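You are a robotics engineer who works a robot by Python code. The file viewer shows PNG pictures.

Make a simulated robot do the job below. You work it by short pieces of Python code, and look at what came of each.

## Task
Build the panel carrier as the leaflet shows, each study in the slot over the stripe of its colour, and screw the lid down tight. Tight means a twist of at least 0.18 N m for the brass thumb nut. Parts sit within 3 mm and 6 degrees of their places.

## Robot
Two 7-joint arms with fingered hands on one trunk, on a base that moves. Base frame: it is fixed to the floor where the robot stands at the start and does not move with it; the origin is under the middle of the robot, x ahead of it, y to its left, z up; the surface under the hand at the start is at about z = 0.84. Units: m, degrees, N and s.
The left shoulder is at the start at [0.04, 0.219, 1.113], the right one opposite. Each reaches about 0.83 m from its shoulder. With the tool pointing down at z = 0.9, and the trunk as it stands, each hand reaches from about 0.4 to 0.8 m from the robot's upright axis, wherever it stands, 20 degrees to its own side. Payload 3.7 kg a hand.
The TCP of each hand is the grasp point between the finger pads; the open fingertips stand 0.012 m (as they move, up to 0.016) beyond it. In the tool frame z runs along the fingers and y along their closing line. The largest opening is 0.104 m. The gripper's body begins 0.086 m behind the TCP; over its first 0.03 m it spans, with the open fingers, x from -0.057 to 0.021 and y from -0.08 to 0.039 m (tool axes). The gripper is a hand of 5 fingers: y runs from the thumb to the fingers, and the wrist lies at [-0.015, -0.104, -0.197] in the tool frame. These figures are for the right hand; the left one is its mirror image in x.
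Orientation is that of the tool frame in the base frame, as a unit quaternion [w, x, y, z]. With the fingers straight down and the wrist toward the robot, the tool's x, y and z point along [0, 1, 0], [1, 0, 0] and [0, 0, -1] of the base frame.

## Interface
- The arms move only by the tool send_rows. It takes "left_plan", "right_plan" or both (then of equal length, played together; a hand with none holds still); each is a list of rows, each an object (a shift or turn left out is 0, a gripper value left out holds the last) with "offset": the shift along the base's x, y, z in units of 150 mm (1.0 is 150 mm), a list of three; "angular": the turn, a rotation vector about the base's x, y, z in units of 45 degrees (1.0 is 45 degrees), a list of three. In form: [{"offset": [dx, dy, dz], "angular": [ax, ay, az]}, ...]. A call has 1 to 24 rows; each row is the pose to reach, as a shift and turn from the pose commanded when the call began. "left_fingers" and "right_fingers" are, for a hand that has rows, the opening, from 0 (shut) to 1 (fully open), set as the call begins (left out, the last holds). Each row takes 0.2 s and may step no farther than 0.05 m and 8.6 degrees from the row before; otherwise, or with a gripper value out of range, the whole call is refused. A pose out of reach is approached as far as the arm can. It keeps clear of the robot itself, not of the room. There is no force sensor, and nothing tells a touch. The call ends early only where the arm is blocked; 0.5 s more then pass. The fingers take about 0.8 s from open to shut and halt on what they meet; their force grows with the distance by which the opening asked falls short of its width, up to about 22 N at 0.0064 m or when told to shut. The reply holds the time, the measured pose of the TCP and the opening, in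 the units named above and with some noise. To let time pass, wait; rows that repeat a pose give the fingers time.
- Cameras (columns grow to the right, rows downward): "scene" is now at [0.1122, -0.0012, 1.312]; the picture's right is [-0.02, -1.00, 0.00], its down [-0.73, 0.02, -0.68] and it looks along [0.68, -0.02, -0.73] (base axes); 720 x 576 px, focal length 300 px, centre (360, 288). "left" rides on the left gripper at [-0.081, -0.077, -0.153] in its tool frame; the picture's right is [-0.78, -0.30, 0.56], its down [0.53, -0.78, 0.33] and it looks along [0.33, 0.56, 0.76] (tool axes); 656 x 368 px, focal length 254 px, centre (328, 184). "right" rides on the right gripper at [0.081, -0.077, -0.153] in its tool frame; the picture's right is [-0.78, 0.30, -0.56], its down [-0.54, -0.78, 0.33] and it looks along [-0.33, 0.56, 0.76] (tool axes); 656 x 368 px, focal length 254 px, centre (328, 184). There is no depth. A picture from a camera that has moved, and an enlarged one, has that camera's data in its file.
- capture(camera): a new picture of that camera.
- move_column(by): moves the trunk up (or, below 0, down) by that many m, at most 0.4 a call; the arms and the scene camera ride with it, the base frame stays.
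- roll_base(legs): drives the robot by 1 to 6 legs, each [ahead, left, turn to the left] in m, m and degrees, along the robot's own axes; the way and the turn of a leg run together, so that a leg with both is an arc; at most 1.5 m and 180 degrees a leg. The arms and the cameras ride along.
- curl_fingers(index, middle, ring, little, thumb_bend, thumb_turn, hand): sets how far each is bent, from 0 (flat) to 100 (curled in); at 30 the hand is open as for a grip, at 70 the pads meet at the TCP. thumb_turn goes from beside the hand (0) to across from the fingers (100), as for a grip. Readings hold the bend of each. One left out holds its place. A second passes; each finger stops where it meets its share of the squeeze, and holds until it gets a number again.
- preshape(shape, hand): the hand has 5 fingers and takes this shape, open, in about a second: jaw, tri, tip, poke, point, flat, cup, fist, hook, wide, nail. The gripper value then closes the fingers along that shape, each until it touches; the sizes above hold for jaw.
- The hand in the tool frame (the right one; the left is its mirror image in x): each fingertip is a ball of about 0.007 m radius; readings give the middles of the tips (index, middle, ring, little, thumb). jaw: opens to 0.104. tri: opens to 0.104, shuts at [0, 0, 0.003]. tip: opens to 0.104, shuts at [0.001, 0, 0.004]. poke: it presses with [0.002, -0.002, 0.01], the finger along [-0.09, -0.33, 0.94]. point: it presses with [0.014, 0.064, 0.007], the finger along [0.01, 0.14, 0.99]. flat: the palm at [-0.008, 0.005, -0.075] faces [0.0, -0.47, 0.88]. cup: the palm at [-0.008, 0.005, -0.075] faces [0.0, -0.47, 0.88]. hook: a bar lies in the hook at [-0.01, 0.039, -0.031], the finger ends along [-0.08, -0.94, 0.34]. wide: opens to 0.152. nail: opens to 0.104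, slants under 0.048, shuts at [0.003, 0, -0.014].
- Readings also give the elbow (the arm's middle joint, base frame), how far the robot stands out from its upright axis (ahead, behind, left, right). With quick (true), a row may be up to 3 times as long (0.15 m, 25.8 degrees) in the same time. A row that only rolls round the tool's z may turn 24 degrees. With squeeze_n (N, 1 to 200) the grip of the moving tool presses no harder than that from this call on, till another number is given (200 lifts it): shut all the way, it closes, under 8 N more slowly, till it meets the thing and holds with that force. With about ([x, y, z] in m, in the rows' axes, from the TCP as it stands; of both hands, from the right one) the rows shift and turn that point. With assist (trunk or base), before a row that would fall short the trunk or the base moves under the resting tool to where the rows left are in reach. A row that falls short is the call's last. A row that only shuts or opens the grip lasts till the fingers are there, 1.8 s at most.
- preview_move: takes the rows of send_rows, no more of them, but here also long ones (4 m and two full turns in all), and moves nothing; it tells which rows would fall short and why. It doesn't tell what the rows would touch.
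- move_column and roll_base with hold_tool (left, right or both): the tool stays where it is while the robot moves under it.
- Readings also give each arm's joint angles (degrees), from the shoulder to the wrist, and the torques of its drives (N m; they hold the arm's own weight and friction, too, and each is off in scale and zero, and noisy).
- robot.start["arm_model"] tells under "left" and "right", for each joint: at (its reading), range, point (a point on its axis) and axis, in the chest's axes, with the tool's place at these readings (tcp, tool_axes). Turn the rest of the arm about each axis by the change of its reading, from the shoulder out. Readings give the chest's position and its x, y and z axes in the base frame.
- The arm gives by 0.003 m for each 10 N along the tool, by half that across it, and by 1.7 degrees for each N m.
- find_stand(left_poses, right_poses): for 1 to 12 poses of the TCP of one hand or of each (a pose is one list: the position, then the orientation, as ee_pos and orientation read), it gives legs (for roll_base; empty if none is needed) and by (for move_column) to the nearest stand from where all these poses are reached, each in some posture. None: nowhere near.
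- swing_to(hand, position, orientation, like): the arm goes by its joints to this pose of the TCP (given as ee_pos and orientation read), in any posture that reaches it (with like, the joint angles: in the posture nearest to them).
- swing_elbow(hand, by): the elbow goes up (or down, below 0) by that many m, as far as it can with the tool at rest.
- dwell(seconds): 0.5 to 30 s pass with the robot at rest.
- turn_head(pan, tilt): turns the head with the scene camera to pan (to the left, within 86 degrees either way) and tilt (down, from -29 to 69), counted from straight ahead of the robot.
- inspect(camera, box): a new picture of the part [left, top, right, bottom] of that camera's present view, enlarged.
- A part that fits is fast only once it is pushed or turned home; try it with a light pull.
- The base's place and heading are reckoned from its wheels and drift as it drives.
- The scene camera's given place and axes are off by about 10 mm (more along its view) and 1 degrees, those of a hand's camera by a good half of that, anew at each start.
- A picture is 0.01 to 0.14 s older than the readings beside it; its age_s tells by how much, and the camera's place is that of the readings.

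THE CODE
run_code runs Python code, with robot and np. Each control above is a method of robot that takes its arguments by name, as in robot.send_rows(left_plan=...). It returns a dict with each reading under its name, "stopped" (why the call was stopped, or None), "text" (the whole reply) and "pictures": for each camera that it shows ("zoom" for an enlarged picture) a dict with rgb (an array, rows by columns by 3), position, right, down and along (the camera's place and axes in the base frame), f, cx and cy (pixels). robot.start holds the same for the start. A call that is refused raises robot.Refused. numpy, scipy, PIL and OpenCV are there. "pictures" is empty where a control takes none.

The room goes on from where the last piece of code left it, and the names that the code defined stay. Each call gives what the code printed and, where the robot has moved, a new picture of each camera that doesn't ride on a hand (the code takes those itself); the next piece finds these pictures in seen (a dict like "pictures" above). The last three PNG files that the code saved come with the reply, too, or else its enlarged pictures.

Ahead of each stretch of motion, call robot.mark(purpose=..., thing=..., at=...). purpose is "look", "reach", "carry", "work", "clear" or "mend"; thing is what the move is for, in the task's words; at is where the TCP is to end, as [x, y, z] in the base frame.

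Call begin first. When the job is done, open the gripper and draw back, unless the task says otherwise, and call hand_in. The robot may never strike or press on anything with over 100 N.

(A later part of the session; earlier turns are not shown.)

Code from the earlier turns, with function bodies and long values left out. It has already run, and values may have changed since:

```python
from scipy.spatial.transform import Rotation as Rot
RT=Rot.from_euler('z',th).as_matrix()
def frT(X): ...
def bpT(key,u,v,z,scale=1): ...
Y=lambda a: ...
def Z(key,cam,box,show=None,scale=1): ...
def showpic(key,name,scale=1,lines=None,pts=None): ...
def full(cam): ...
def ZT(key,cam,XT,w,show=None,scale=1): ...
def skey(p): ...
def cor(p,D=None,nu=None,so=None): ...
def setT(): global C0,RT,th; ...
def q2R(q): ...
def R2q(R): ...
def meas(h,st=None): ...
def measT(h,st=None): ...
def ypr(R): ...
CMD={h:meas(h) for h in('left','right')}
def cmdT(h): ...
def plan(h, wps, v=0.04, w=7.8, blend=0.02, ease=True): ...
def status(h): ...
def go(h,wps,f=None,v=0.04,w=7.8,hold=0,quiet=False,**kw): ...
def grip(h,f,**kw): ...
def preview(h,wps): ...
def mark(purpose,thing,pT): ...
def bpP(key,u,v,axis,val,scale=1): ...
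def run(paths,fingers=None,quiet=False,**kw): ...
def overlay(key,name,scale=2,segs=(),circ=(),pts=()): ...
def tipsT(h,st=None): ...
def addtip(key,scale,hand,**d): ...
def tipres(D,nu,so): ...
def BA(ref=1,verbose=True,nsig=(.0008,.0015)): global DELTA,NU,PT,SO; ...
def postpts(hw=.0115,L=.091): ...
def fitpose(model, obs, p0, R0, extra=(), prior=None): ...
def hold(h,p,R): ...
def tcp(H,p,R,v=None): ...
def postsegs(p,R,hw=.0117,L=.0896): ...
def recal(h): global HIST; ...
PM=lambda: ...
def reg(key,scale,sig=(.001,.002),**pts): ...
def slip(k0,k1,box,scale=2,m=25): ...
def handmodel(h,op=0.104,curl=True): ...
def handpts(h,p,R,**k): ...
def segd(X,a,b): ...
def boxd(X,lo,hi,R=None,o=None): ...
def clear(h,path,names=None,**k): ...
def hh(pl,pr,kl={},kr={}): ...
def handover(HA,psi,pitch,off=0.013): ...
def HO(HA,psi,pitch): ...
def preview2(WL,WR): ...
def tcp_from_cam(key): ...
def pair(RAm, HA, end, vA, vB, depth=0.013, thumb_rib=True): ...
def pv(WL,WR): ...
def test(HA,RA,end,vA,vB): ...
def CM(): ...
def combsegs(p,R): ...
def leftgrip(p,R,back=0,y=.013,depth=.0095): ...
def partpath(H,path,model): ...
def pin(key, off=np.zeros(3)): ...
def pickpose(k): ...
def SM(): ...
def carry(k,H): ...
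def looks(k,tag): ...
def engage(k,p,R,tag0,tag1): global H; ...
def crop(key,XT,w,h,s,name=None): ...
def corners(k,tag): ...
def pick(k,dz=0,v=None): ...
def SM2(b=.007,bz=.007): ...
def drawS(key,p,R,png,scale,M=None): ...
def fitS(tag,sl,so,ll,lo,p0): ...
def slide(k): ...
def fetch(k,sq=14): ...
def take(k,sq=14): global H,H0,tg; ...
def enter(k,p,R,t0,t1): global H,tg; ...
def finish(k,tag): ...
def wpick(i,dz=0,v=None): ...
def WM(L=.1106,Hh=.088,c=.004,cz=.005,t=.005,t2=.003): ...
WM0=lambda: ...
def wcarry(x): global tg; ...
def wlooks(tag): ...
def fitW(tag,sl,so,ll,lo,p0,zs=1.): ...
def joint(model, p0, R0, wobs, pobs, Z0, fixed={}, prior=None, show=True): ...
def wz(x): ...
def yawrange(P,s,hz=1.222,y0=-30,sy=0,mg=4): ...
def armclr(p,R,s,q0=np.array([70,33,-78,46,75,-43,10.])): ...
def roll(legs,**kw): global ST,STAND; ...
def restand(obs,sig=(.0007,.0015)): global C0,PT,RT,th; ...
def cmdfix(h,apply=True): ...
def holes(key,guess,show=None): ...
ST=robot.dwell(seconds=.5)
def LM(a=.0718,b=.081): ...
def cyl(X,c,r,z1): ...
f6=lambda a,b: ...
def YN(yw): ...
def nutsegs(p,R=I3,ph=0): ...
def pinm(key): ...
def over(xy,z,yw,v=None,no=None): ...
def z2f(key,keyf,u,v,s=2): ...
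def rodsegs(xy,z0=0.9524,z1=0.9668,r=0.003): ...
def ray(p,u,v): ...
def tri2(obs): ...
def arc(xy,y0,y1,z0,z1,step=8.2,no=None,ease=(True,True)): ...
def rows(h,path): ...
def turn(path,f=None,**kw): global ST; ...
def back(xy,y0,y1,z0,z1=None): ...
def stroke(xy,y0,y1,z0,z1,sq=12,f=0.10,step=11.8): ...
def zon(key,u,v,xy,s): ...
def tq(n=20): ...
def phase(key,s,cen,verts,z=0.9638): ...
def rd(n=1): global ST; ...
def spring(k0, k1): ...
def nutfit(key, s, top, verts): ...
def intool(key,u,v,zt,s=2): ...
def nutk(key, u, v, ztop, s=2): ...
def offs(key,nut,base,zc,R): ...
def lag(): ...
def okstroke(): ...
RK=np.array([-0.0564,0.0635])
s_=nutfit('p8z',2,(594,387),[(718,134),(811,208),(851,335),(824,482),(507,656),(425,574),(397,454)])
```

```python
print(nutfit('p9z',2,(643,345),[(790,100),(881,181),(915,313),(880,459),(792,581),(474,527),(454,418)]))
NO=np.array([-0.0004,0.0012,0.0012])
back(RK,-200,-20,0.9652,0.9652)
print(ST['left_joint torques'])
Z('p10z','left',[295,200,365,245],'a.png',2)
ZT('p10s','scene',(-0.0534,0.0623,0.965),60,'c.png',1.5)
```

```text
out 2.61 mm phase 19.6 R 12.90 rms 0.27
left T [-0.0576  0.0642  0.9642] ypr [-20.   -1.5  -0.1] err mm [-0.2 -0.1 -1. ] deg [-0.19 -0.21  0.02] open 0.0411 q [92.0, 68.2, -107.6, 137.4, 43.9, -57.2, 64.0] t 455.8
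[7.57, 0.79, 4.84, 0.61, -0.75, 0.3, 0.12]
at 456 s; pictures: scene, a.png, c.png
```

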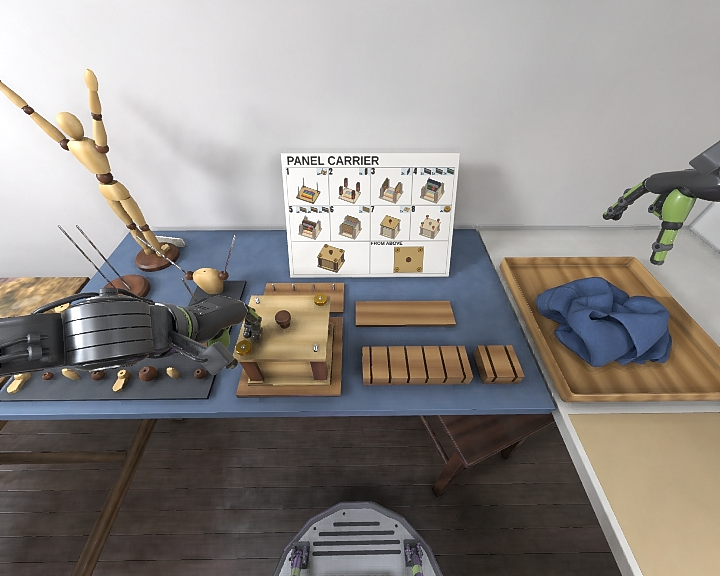

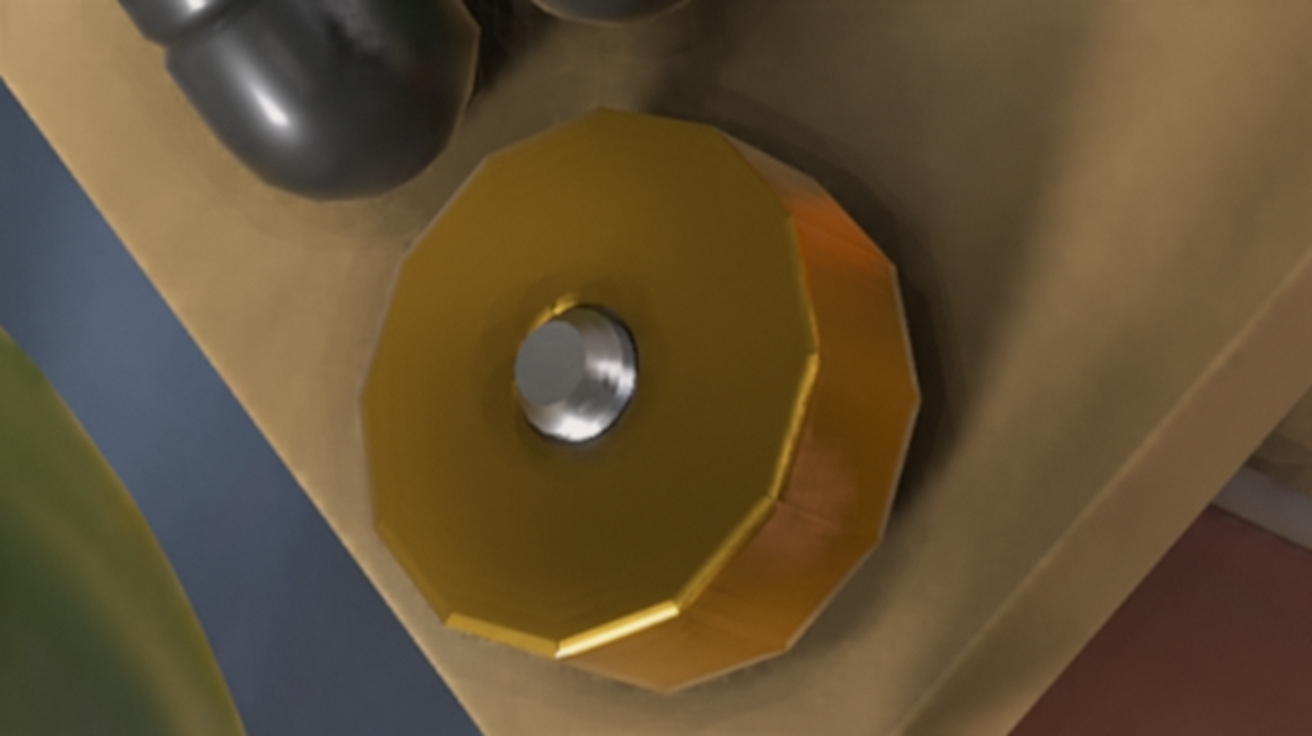

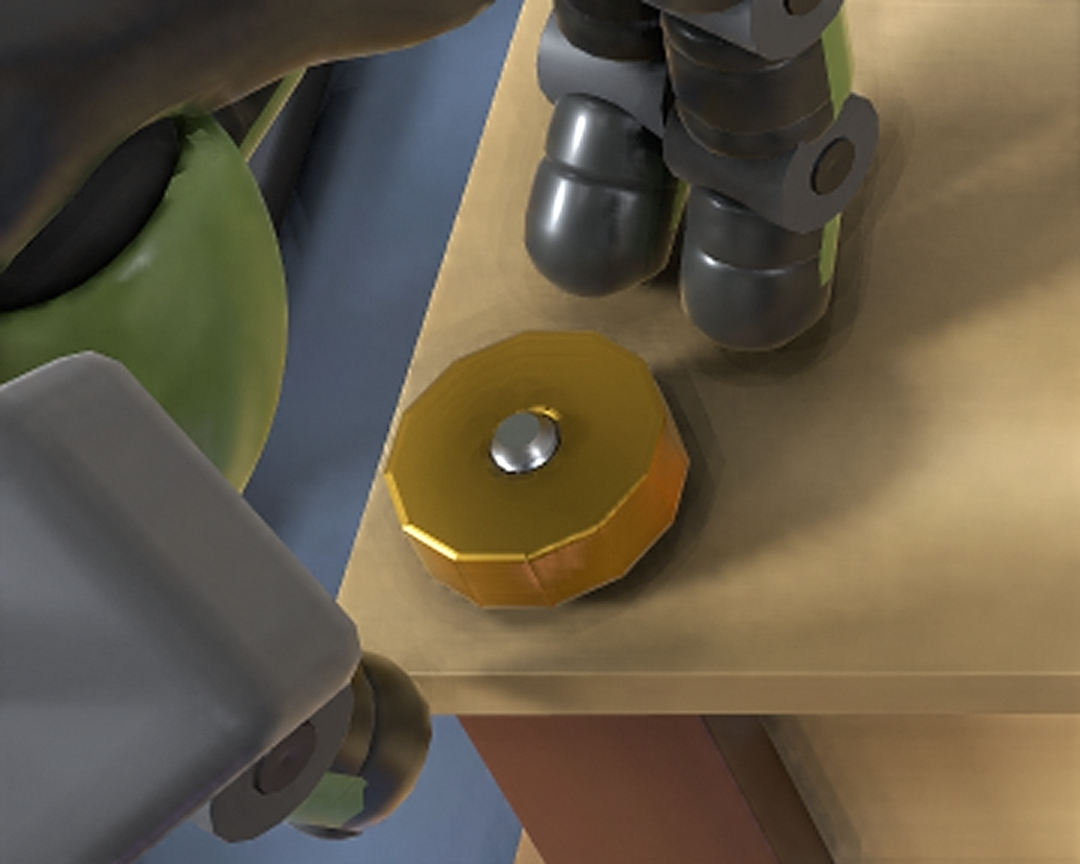

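```python
print(nutfit('p10z',2,(551,362),[(603,108),(720,130),(794,217),(816,354),(776,499),(679,611),(558,657),(446,622),(376,526),(362,398),(400,263),(487,158)]))
print(nutk('p10z',551,362,0.9668))
print('first nut in the last grip',intool('t0z',579,344,0.9666-0.9668)*1000,intool('t2z',550,324,0.9653-0.9668)*1000,intool('t5z',521,346,0.9637-0.9668)*1000)
```

```text
out 2.43 mm phase 14.1 R 13.06 rms 0.11
(array([-0.0548,  0.0638,  0.9669]), array([ 0.0005,  0.0027, -0.0016]))
first nut in the last grip [-0.5005  3.4742 -0.2   ] [-0.0947  4.4631 -1.5   ] [ 0.8599  3.4059 -3.1   ]
at 456 s; pictures: none, as the robot has not moved
```

```python
RK=np.array([-0.0556,0.0638]); no2=np.array([0.0,0.0018,0.0012])
def tstep(y0,y1,key,first=False,step=6,z=0.9650):
    P=arc(RK,y0,y1,z,z,step=step,no=no2)
    if first: turn([CMD['left']]*2+P,f=0.0,squeeze_n=200)
    else: turn(P)
    print('   tq',ST['left_joint torques'],'tips',ST['left_fingertips'][0],ST['left_fingertips'][1],ST['left_fingertips'][4])
    Z(key+'z','left',[295,200,365,245],'a.png',2); Z(key+'f','left',[0,0,656,368])
    ZT(key+'s','scene',(RK[0]+.002,RK[1]-.001,0.965),60,'c.png',1.5)
tstep(-20,-80,'p11',first=True,step=7)
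```

```text
left T [-0.0562  0.0652  0.9651] ypr [-79.6  -1.5  -0.6] err mm [-0.3 -0.4  0.1] deg [-0.41  0.52  0.37] open 0.0161 q [93.3, 66.9, -106.6, 114.9, 112.5, -46.2, -44.4] t 459.8
   tq [7.92, 0.6, 5.04, -0.11, 0.22, 0.23, -0.02] tips [-0.0091, 0.0151, 0.0046] [0.0086, 0.0166, 0.003] [-0.0002, -0.0157, 0.0016]
at 460 s; pictures: scene, a.png, c.png
```

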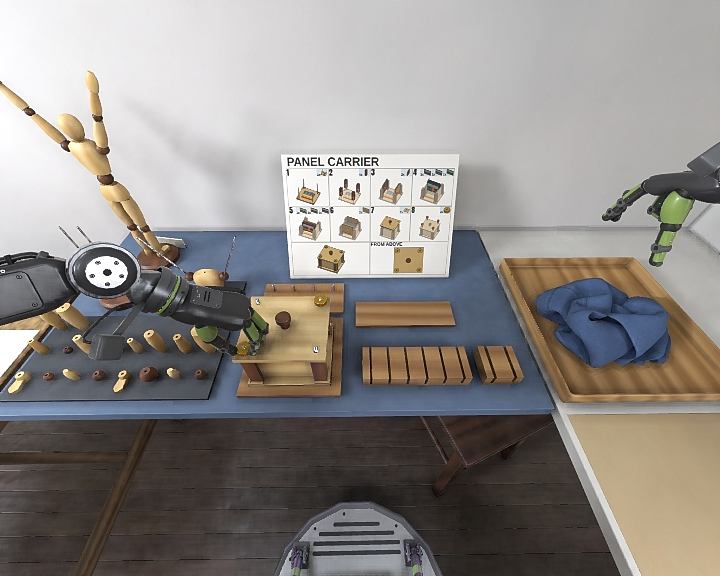

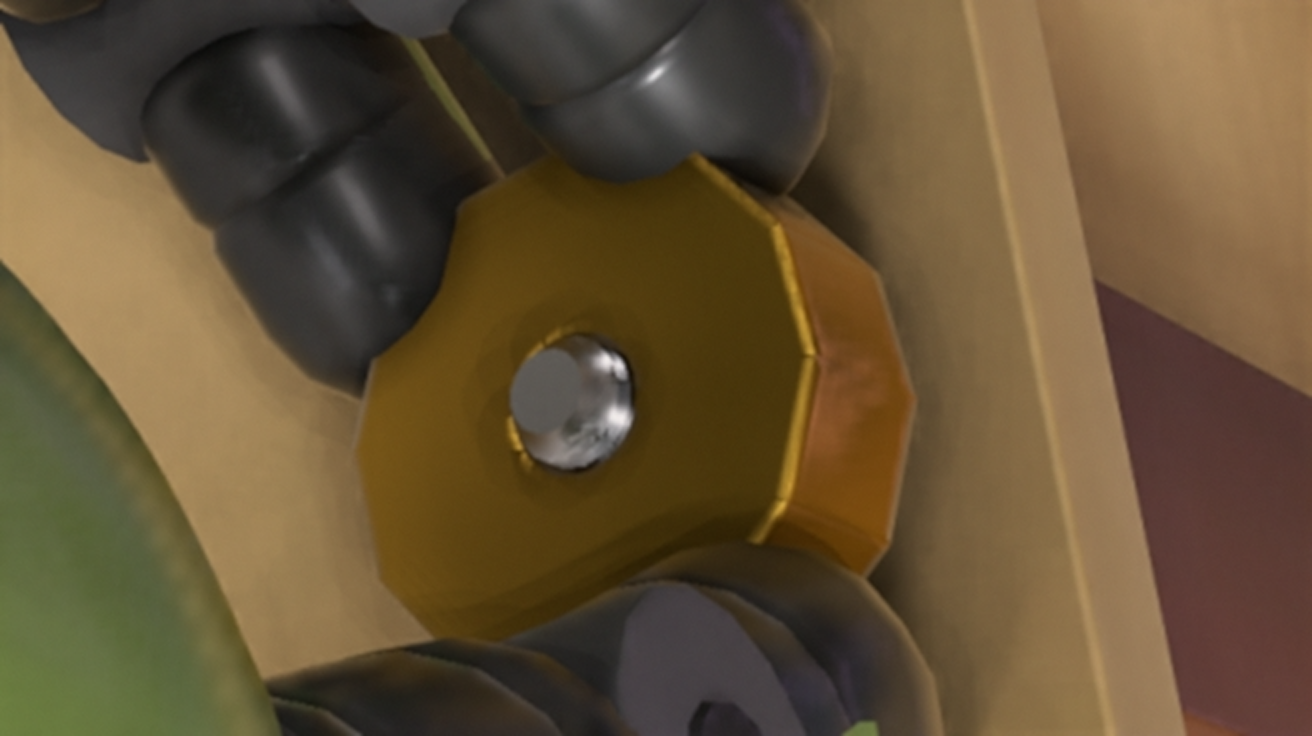

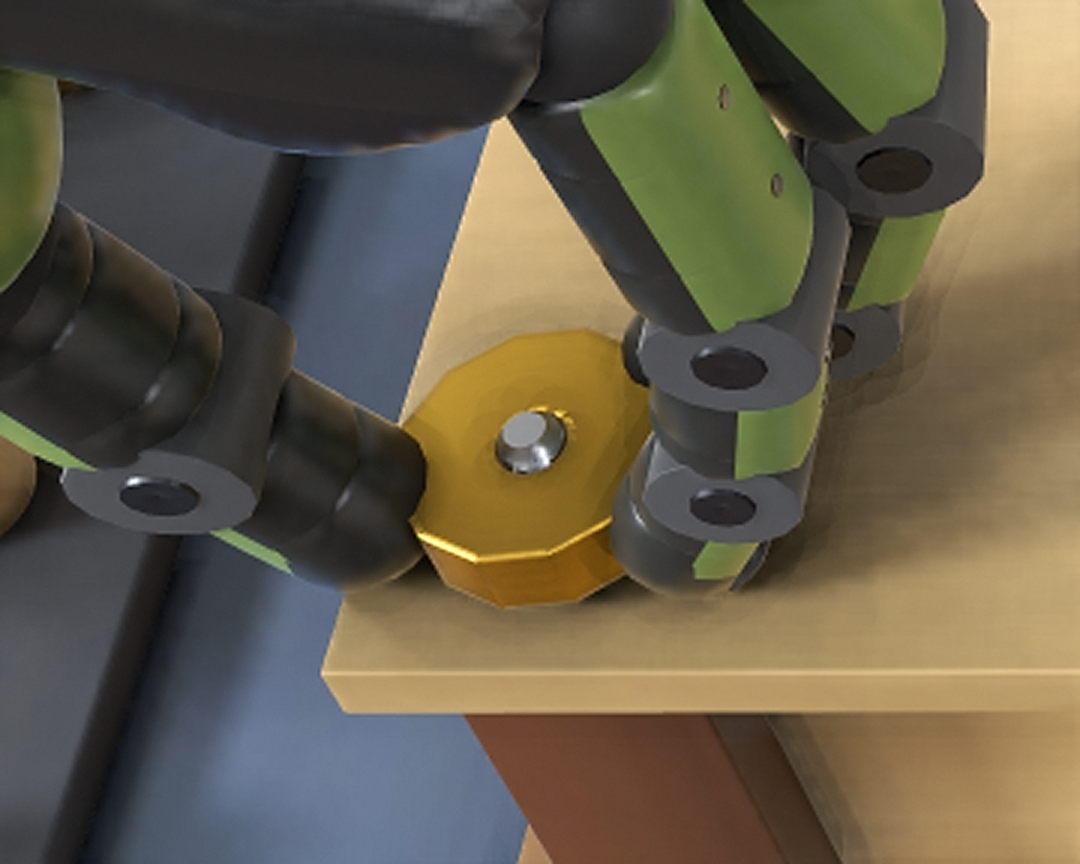

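```python
tstep(-80,-100,'p12',step=5)
```

```text
left T [-0.0567  0.0644  0.9642] ypr [-99.8  -1.   -0.2] err mm [-1.4 -1.2 -0.8] deg [0.2  0.13 0.2 ] open 0.012 q [90.7, 61.1, -103.3, 106.5, 122.7, -58.5, -68.0] t 461.3
   tq [8.79, 0.9, 4.86, -0.12, 0.17, -0.01, 0.03] tips [-0.0099, 0.0109, 0.0039] [0.009, 0.0129, 0.0025] [-0.0018, -0.0122, 0.0012]
at 461 s; pictures: scene, a.png, c.png
```

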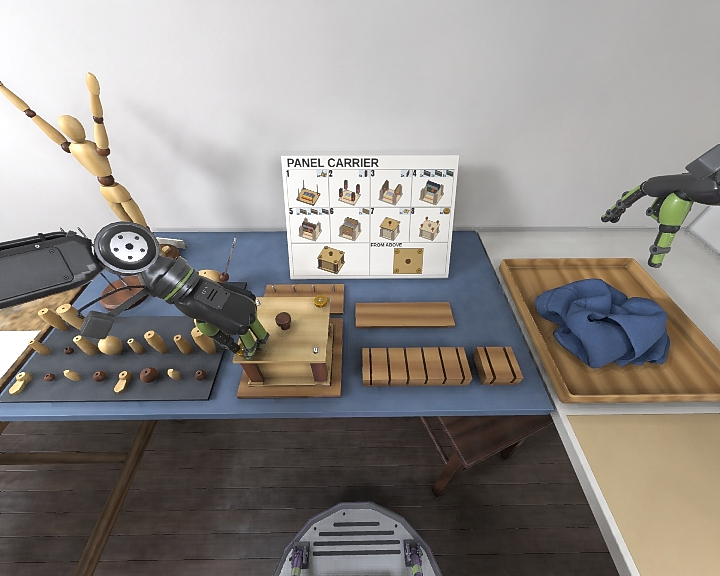

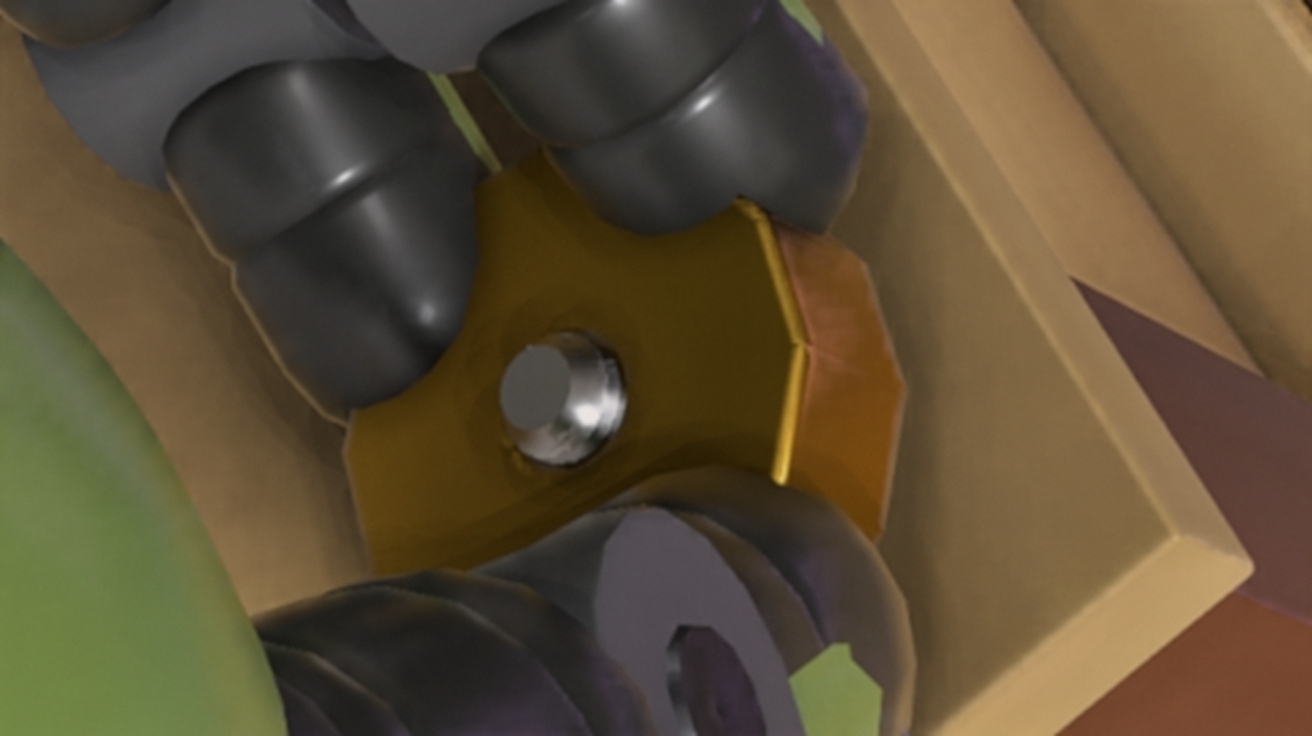

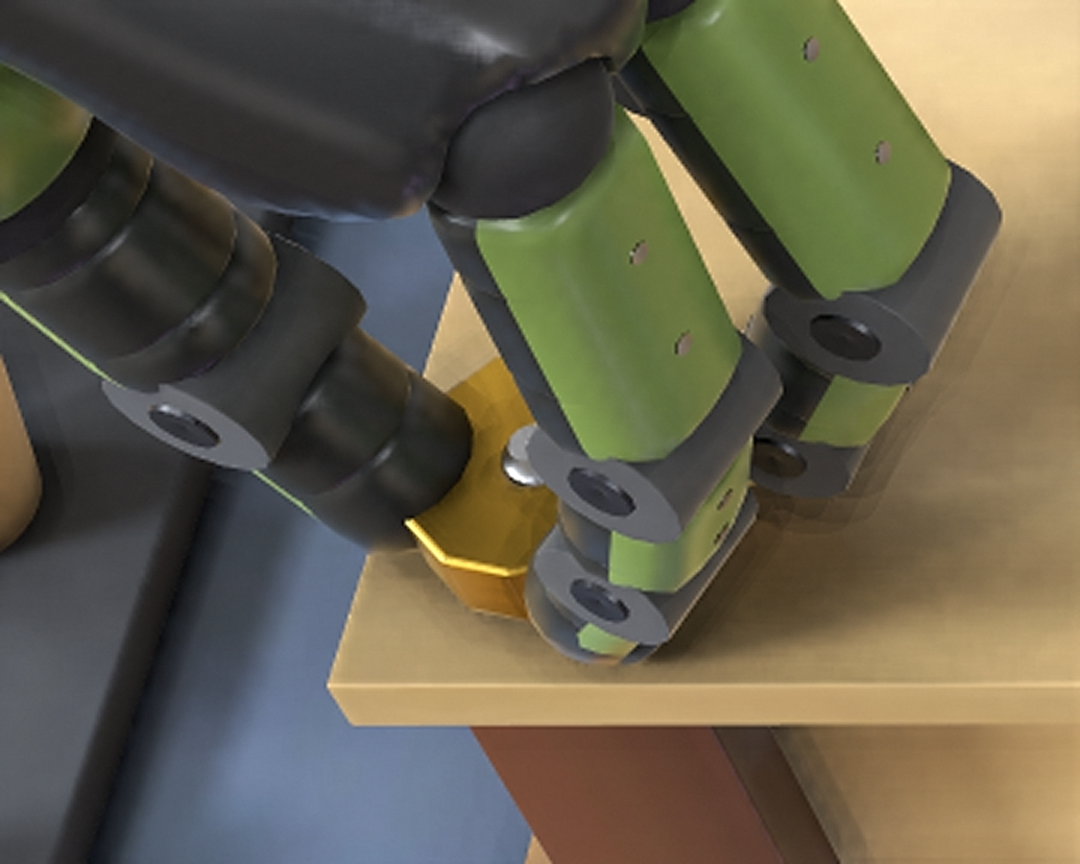

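```python
no2=np.array([0.0004,0.0016,0.0012])
tstep(-100,-120,'p13',step=5)
```

```text
left T [-0.056   0.0643  0.9648] ypr [-119.8   -1.7   -0.5] err mm [-0.9 -1.1 -0.2] deg [-0.17  0.66  0.22] open 0.0119 q [88.4, 54.6, -100.2, 98.4, 126.8, -72.6, -85.5] t 462.6
   tq [10.26, 1.09, 5.77, -0.32, 0.29, 0.73, -0.09] tips [-0.0076, 0.0114, 0.0039] [0.0096, 0.012, 0.0029] [-0.0019, -0.0113, 0.0013]
at 463 s; pictures: scene, a.png, c.png
```

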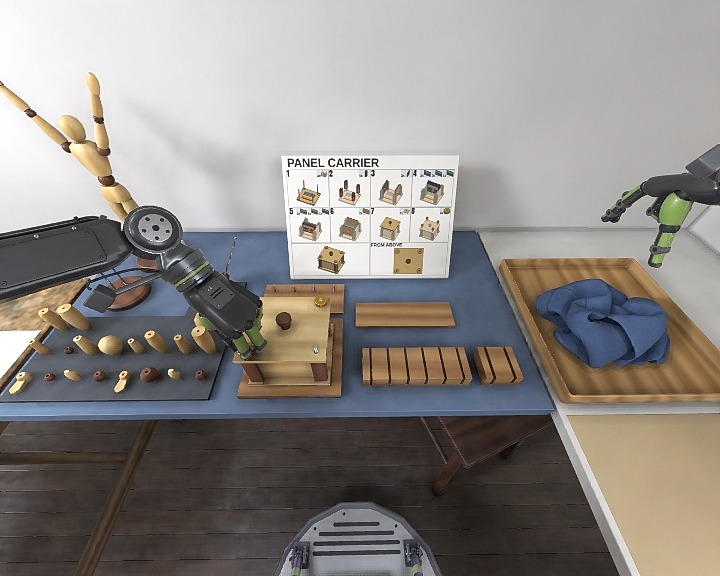

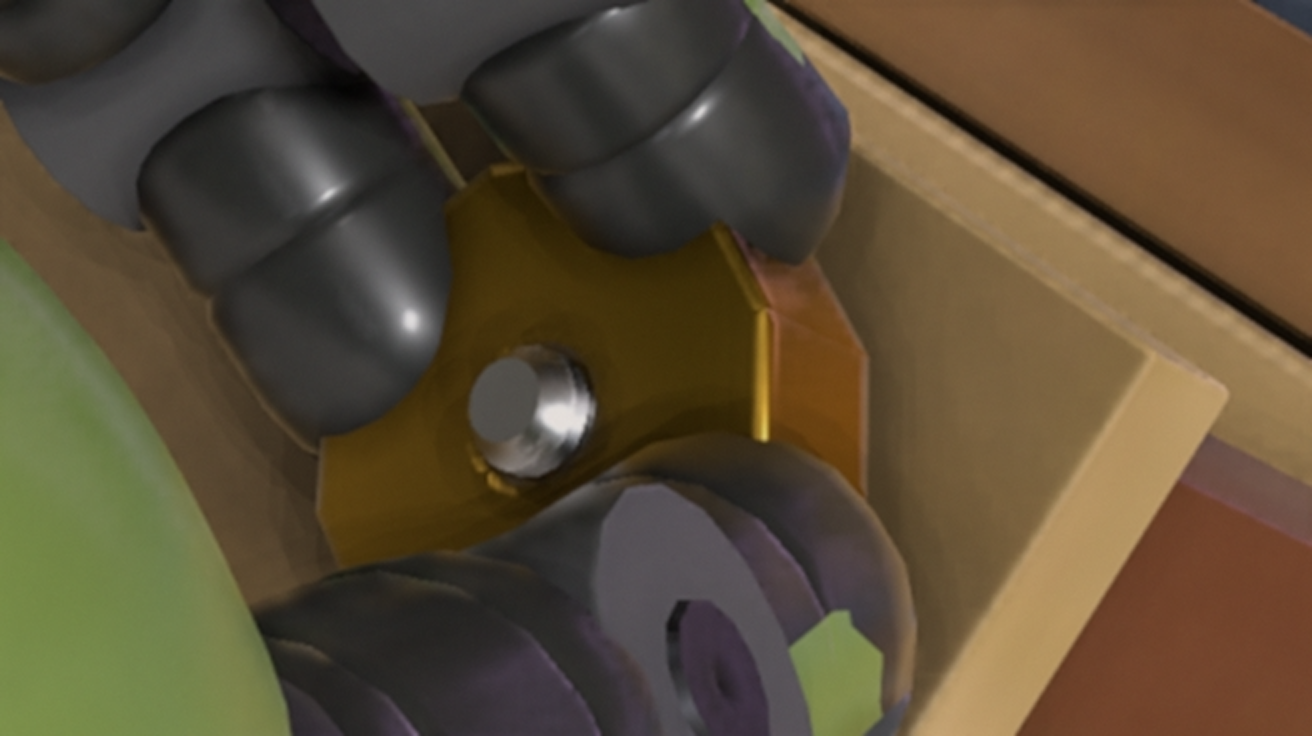

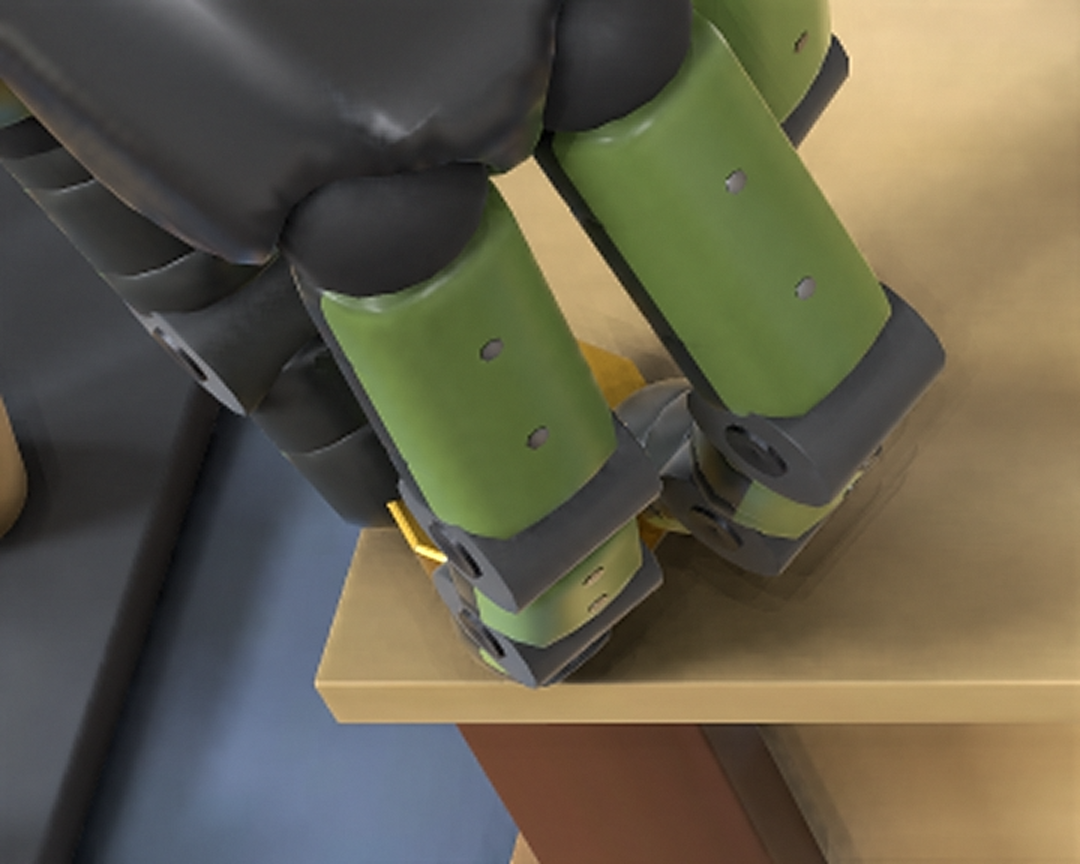

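```python
no2=np.array([0.0008,0.0016,0.0012])
tstep(-120,-135,'p14',step=5)
```

```text
left T [-0.0562  0.0695  0.9656] ypr [-135.    -1.6   -0.5] err mm [-1.1  3.9  0.6] deg [0.12 0.64 0.04] open 0.0106 q [89.1, 49.4, -100.8, 93.6, 127.6, -81.9, -97.2] t 463.9
   tq [10.34, -1.17, 5.93, 0.51, 1.63, 3.37, -0.24] tips [-0.0087, 0.0023, 0.0017] [0.0103, 0.0173, 0.0047] [-0.0025, -0.0083, 0.0006]
at 464 s; pictures: scene, a.png, c.png
```

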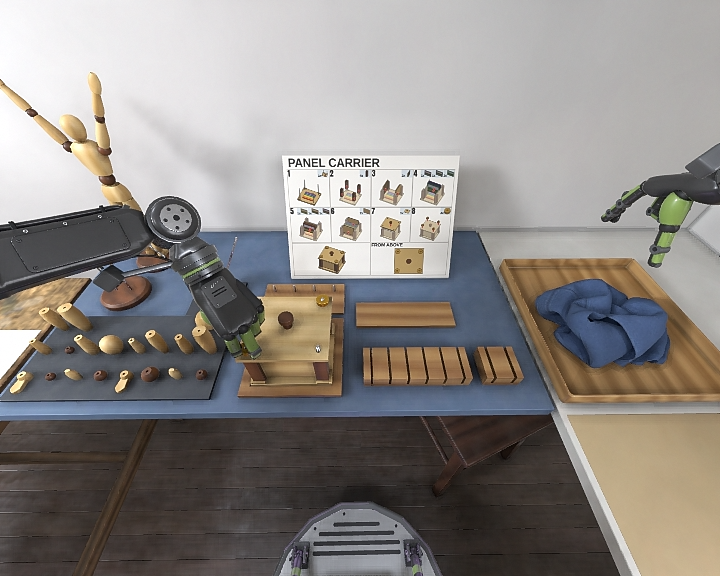

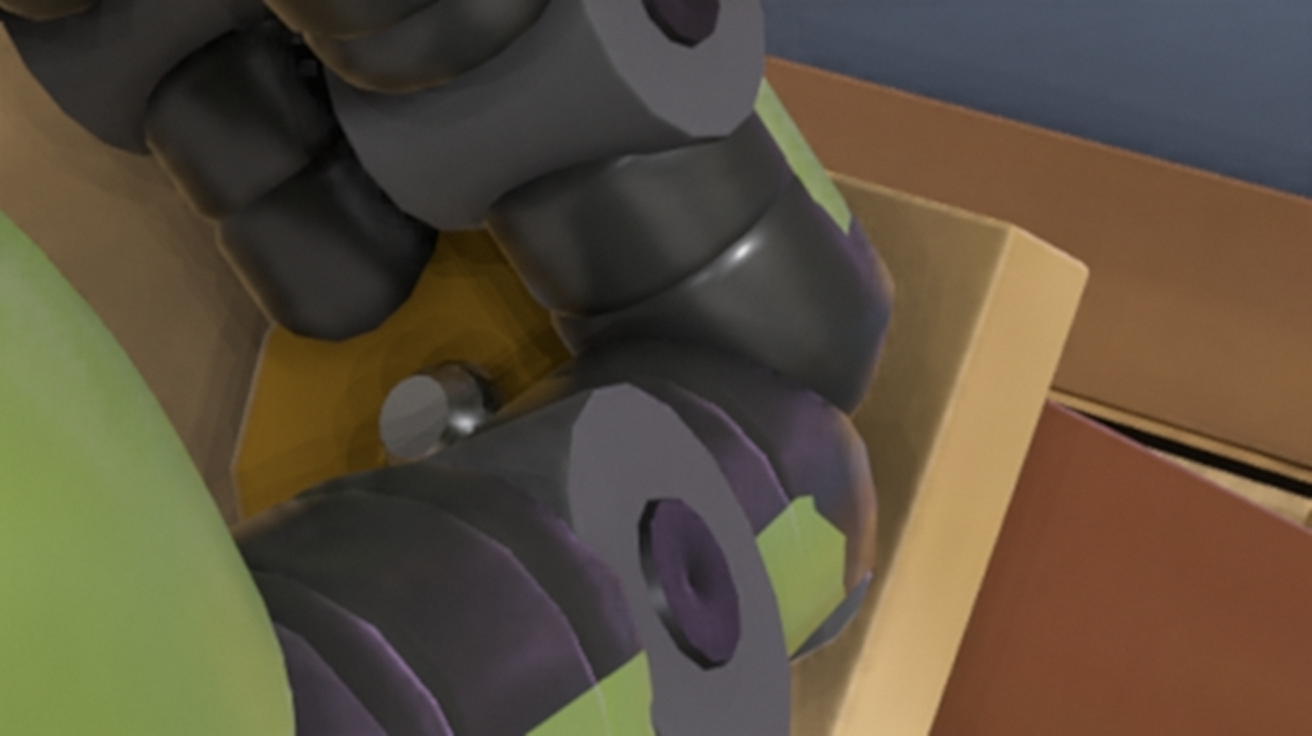

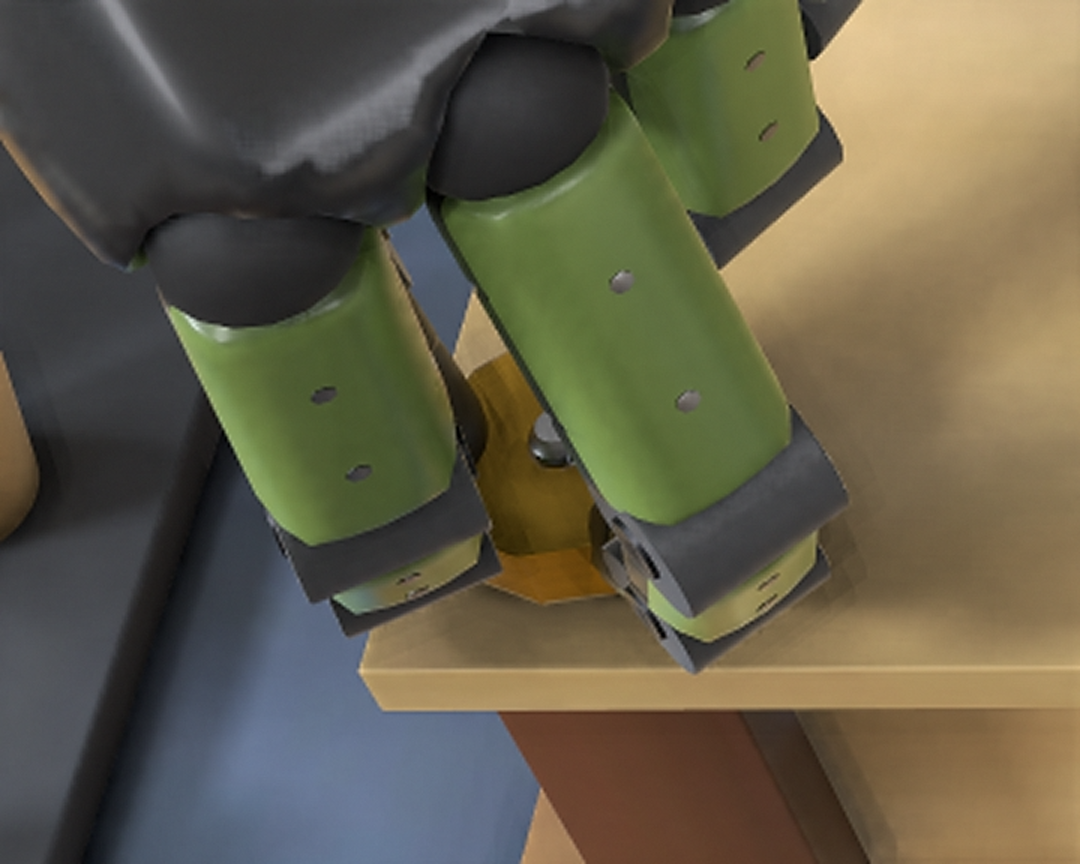

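```python
mark('mend','brass thumb nut',(-0.056,0.072,0.965))
c,Rc=cmdT('left')
go('left',[((c[0]-0.002,c[1]+0.0075,c[2]),None,0.002)])
print(ST['left_joint torques'])
turn([CMD['left']],f=0.42)
print(ST['left_joint torques'])
Z('p15z','left',[280,195,350,240],'a.png',2)
Z('p15s','scene',[200,270,380,414],'b.png',1.5)
```

```text
left T [-0.0646  0.0763  0.9667] ypr [-135.3   -1.7   -0.9] err mm [-7.6  3.3  1.7] deg [ 0.29  0.93 -0.33] open 0.0022 q [89.0, 50.7, -100.8, 94.5, 127.4, -82.7, -97.7] t 465.5
[11.41, -1.35, 7.39, -2.3, -0.66, 6.49, -0.54]
left T [-0.058   0.0715  0.9638] ypr [-134.8   -1.5   -0.3] err mm [-0.9 -1.5 -1.2] deg [0.01 0.44 0.18] open 0.0435 q [88.9, 50.5, -100.7, 94.3, 127.3, -81.8, -97.6] t 467.0
[10.84, 0.68, 5.1, -0.27, 0.58, -0.27, 0.07]
at 467 s; pictures: scene, a.png, b.png
```

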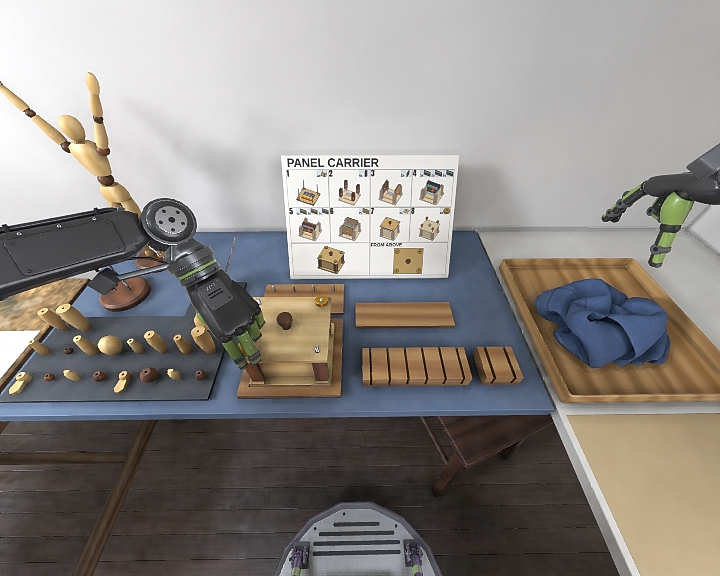

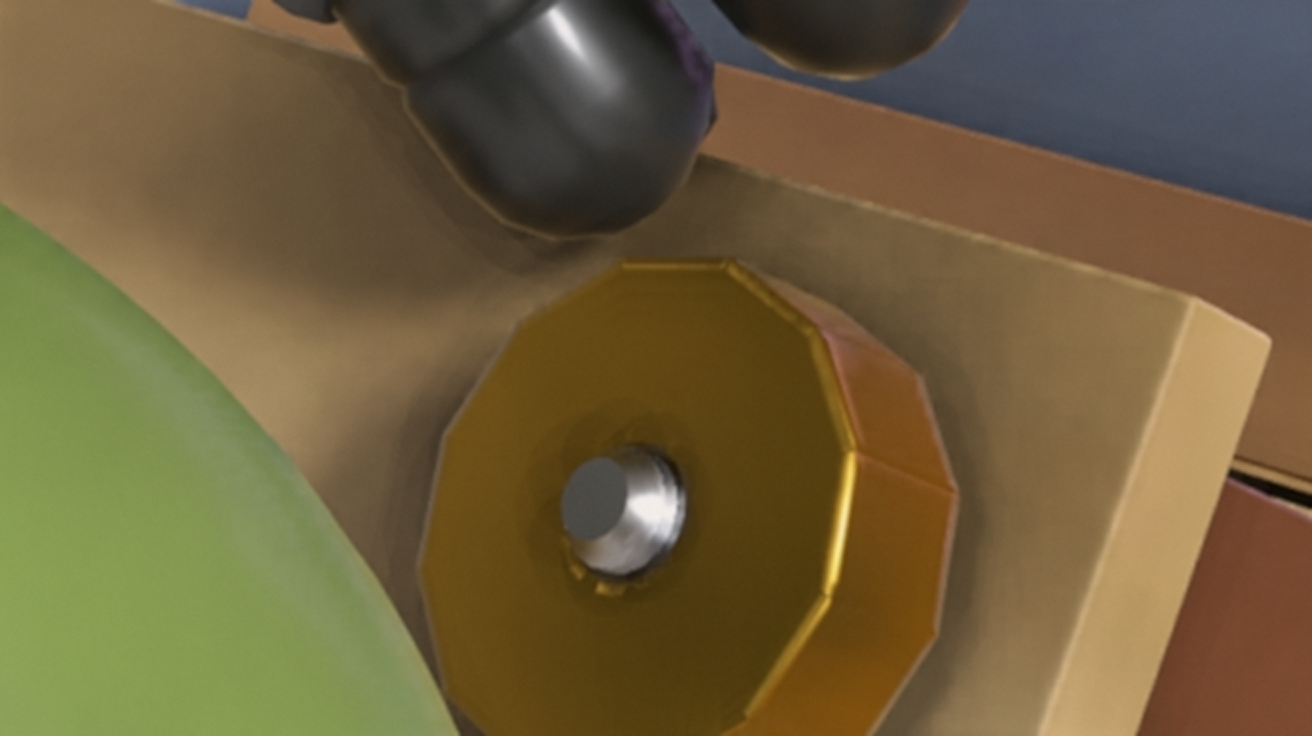

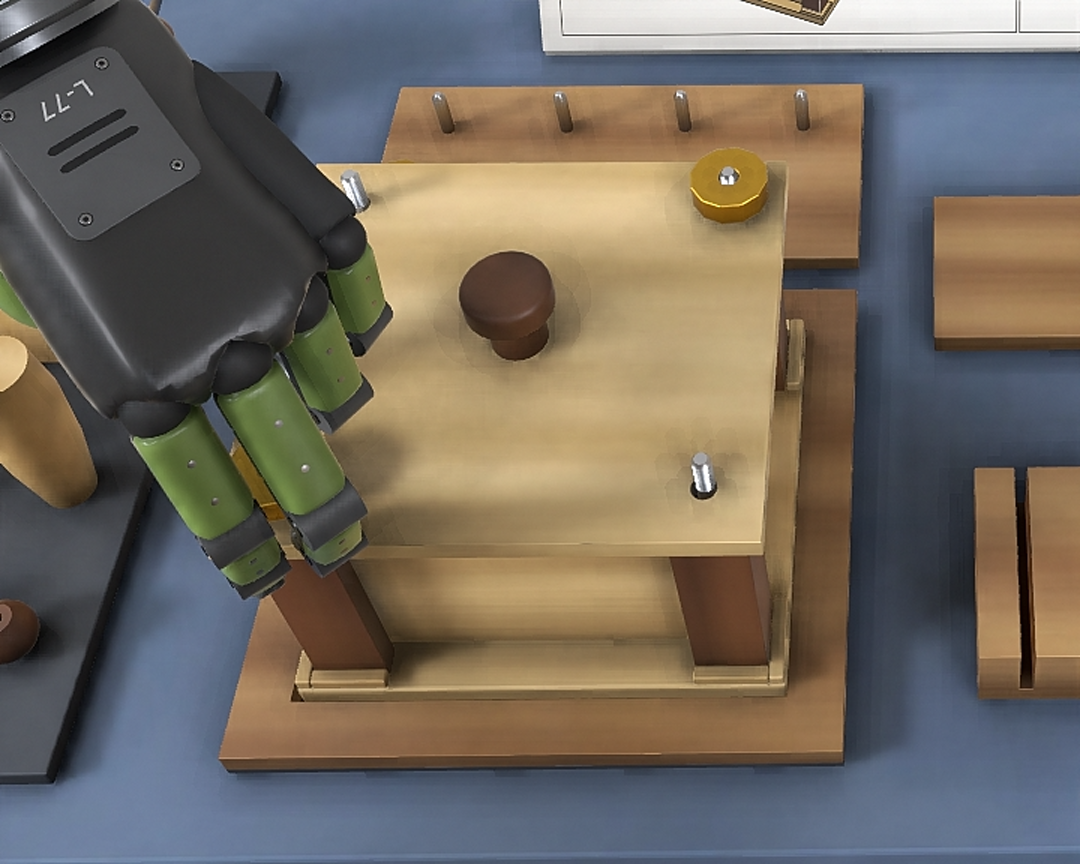

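```python
print(nutfit('p15z',2,(594,498),[(622,261),(731,261),(822,327),(856,451),(830,598),(746,717),(421,573),(443,438),(518,324)]))
print('p11',nutfit('p11z',2,(546,391),[(780,224),(817,354),(788,502),(356,455),(380,580)]))
print('p12',nutfit('p12z',2,(535,388),[(767,215),(806,345),(345,455)]))
print('p13',nutfit('p13z',2,(504,401),[(770,312),(495,167),(317,508)]))
print(nutk('p15z',594,498,0.9668))
for n,uv in dict(FR=(700,457),BL=(348,176),BR=(727,172)).items(): print(n,bpT('p15s',*uv,0.9668,1.5))
print('jig corner',bpT('p15s',857,290,0.849,1.5),bpT('x1s',853,287,0.849,1.5))
```

```text
out 2.85 mm phase 28.4 R 13.00 rms 0.14
p11 out 2.62 mm phase 20.9 R 13.08 rms 0.07
p12 out 2.67 mm phase 1.9 R 13.17 rms 0.02
p13 out 2.61 mm phase 21.3 R 13.01 rms 0.07
(array([-0.0531,  0.0606,  0.9669]), array([ 0.0116,  0.0061, -0.0018]))
FR [-0.0536 -0.0625  0.9668]
BL [0.0537 0.0619 0.9668]
BR [ 0.0542 -0.0624  0.9668]
jig corner [ 0.0928 -0.0998  0.849 ] [ 0.0932 -0.0995  0.849 ]
at 467 s; pictures: none, as the robot has not moved
```

```python
mark('work','brass thumb nut',(-0.0543,0.0612,0.965))
RK=np.array([-0.0543,0.0612]); NO=np.array([-0.0004,0.0018,0.0012])
W=[over(RK,0.9655,-120,0.004),over(RK,0.9652,-55)]
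go('left',W)
print(ST['left_joint torques'])
Z('p16z','left',[295,200,365,245],'a.png',2)
ZT('p16s','scene',(-0.0534,0.0623,0.965),60,'c.png',1.5)
```

```text
left T [-0.0562  0.062   0.9643] ypr [-55.   -1.4  -0.4] err mm [-1.1 -0.9 -0.9] deg [-0.45  0.21  0.04] open 0.0437 q [96.1, 70.5, -111.3, 125.4, 82.6, -37.7, 0.6] t 470.2
[7.82, 0.37, 5.28, 0.61, 0.0, 0.79, 0.05]
at 470 s; pictures: scene, a.png, c.png
```

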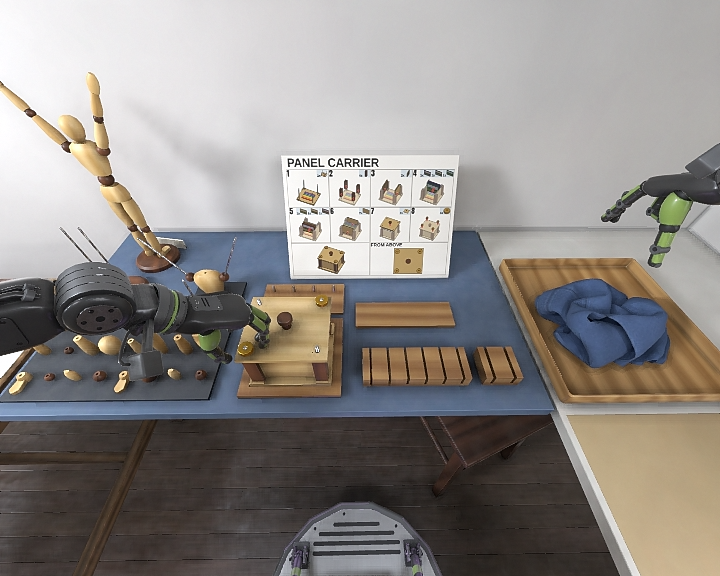

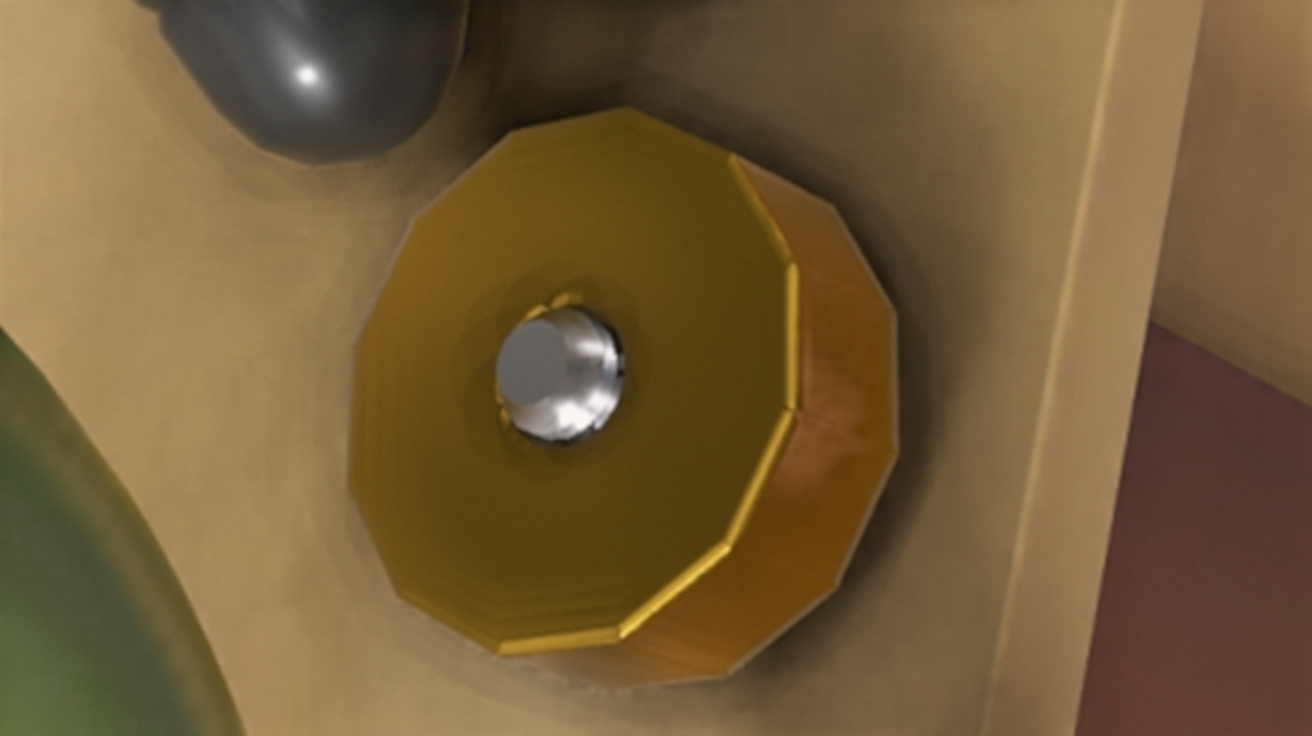

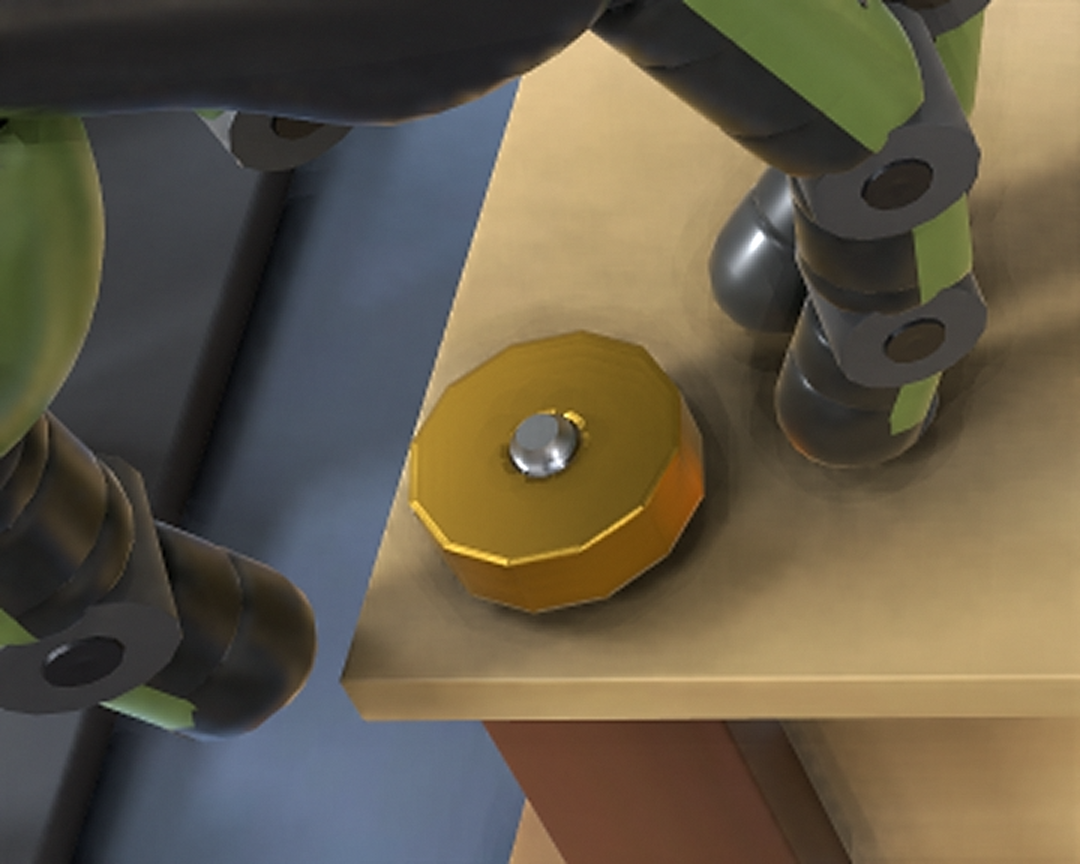

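```python
print(nutfit('p16z',2,(531,360),[(626,107),(734,154),(797,263),(798,409),(730,549),(622,639),(499,655),(397,594),(350,483),(355,345),(414,219),(511,132)]))
c,Rc=cmdT('left'); n=intool('p16z',531,360,0.9647-0.9668); print(n*1000); RK=(c+Rc@n)[:2]; print(RK)
no2=np.array([-0.0007,0.0026,0.0012])
def tight(y0,y1,key,z=0.9650,step=5,f=0.15):
    w=over(RK,z,y0,no=no2); s=(frT(w[0]),RT@w[1])
    turn([s]*5+arc(RK,y0,y1,z,z,step=step,no=no2),f=f,squeeze_n=200)
    print('   tq',ST['left_joint torques'],'tips',ST['left_fingertips'][0],ST['left_fingertips'][1],ST['left_fingertips'][4])
    Z(key+'z','left',[295,200,365,245],'a.png',2); Z(key+'f','left',[0,0,656,368])
    ZT(key+'s','scene',(RK[0]+.002,RK[1]-.001,0.965),60,'c.png',1.5)
tight(-55,-79,'p17')
```

```text
out 2.83 mm phase 28.4 R 13.09 rms 0.10
[ 1.1407  3.0708 -2.1   ]
[-0.0523  0.0611]
left T [-0.0504  0.0632  0.9638] ypr [-78.7  -1.6  -0.3] err mm [ 1.7 -0.6 -1.2] deg [-0.43  0.18  0.3 ] open 0.0177 q [94.3, 66.2, -108.0, 114.5, 112.1, -45.0, -43.7] t 472.8
   tq [7.4, 0.16, 4.38, 1.14, 0.87, -0.74, 0.1] tips [-0.0083, 0.0177, 0.0052] [0.0096, 0.0114, 0.0029] [0.0013, -0.0156, 0.0027]
at 473 s; pictures: scene, a.png, c.png
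```

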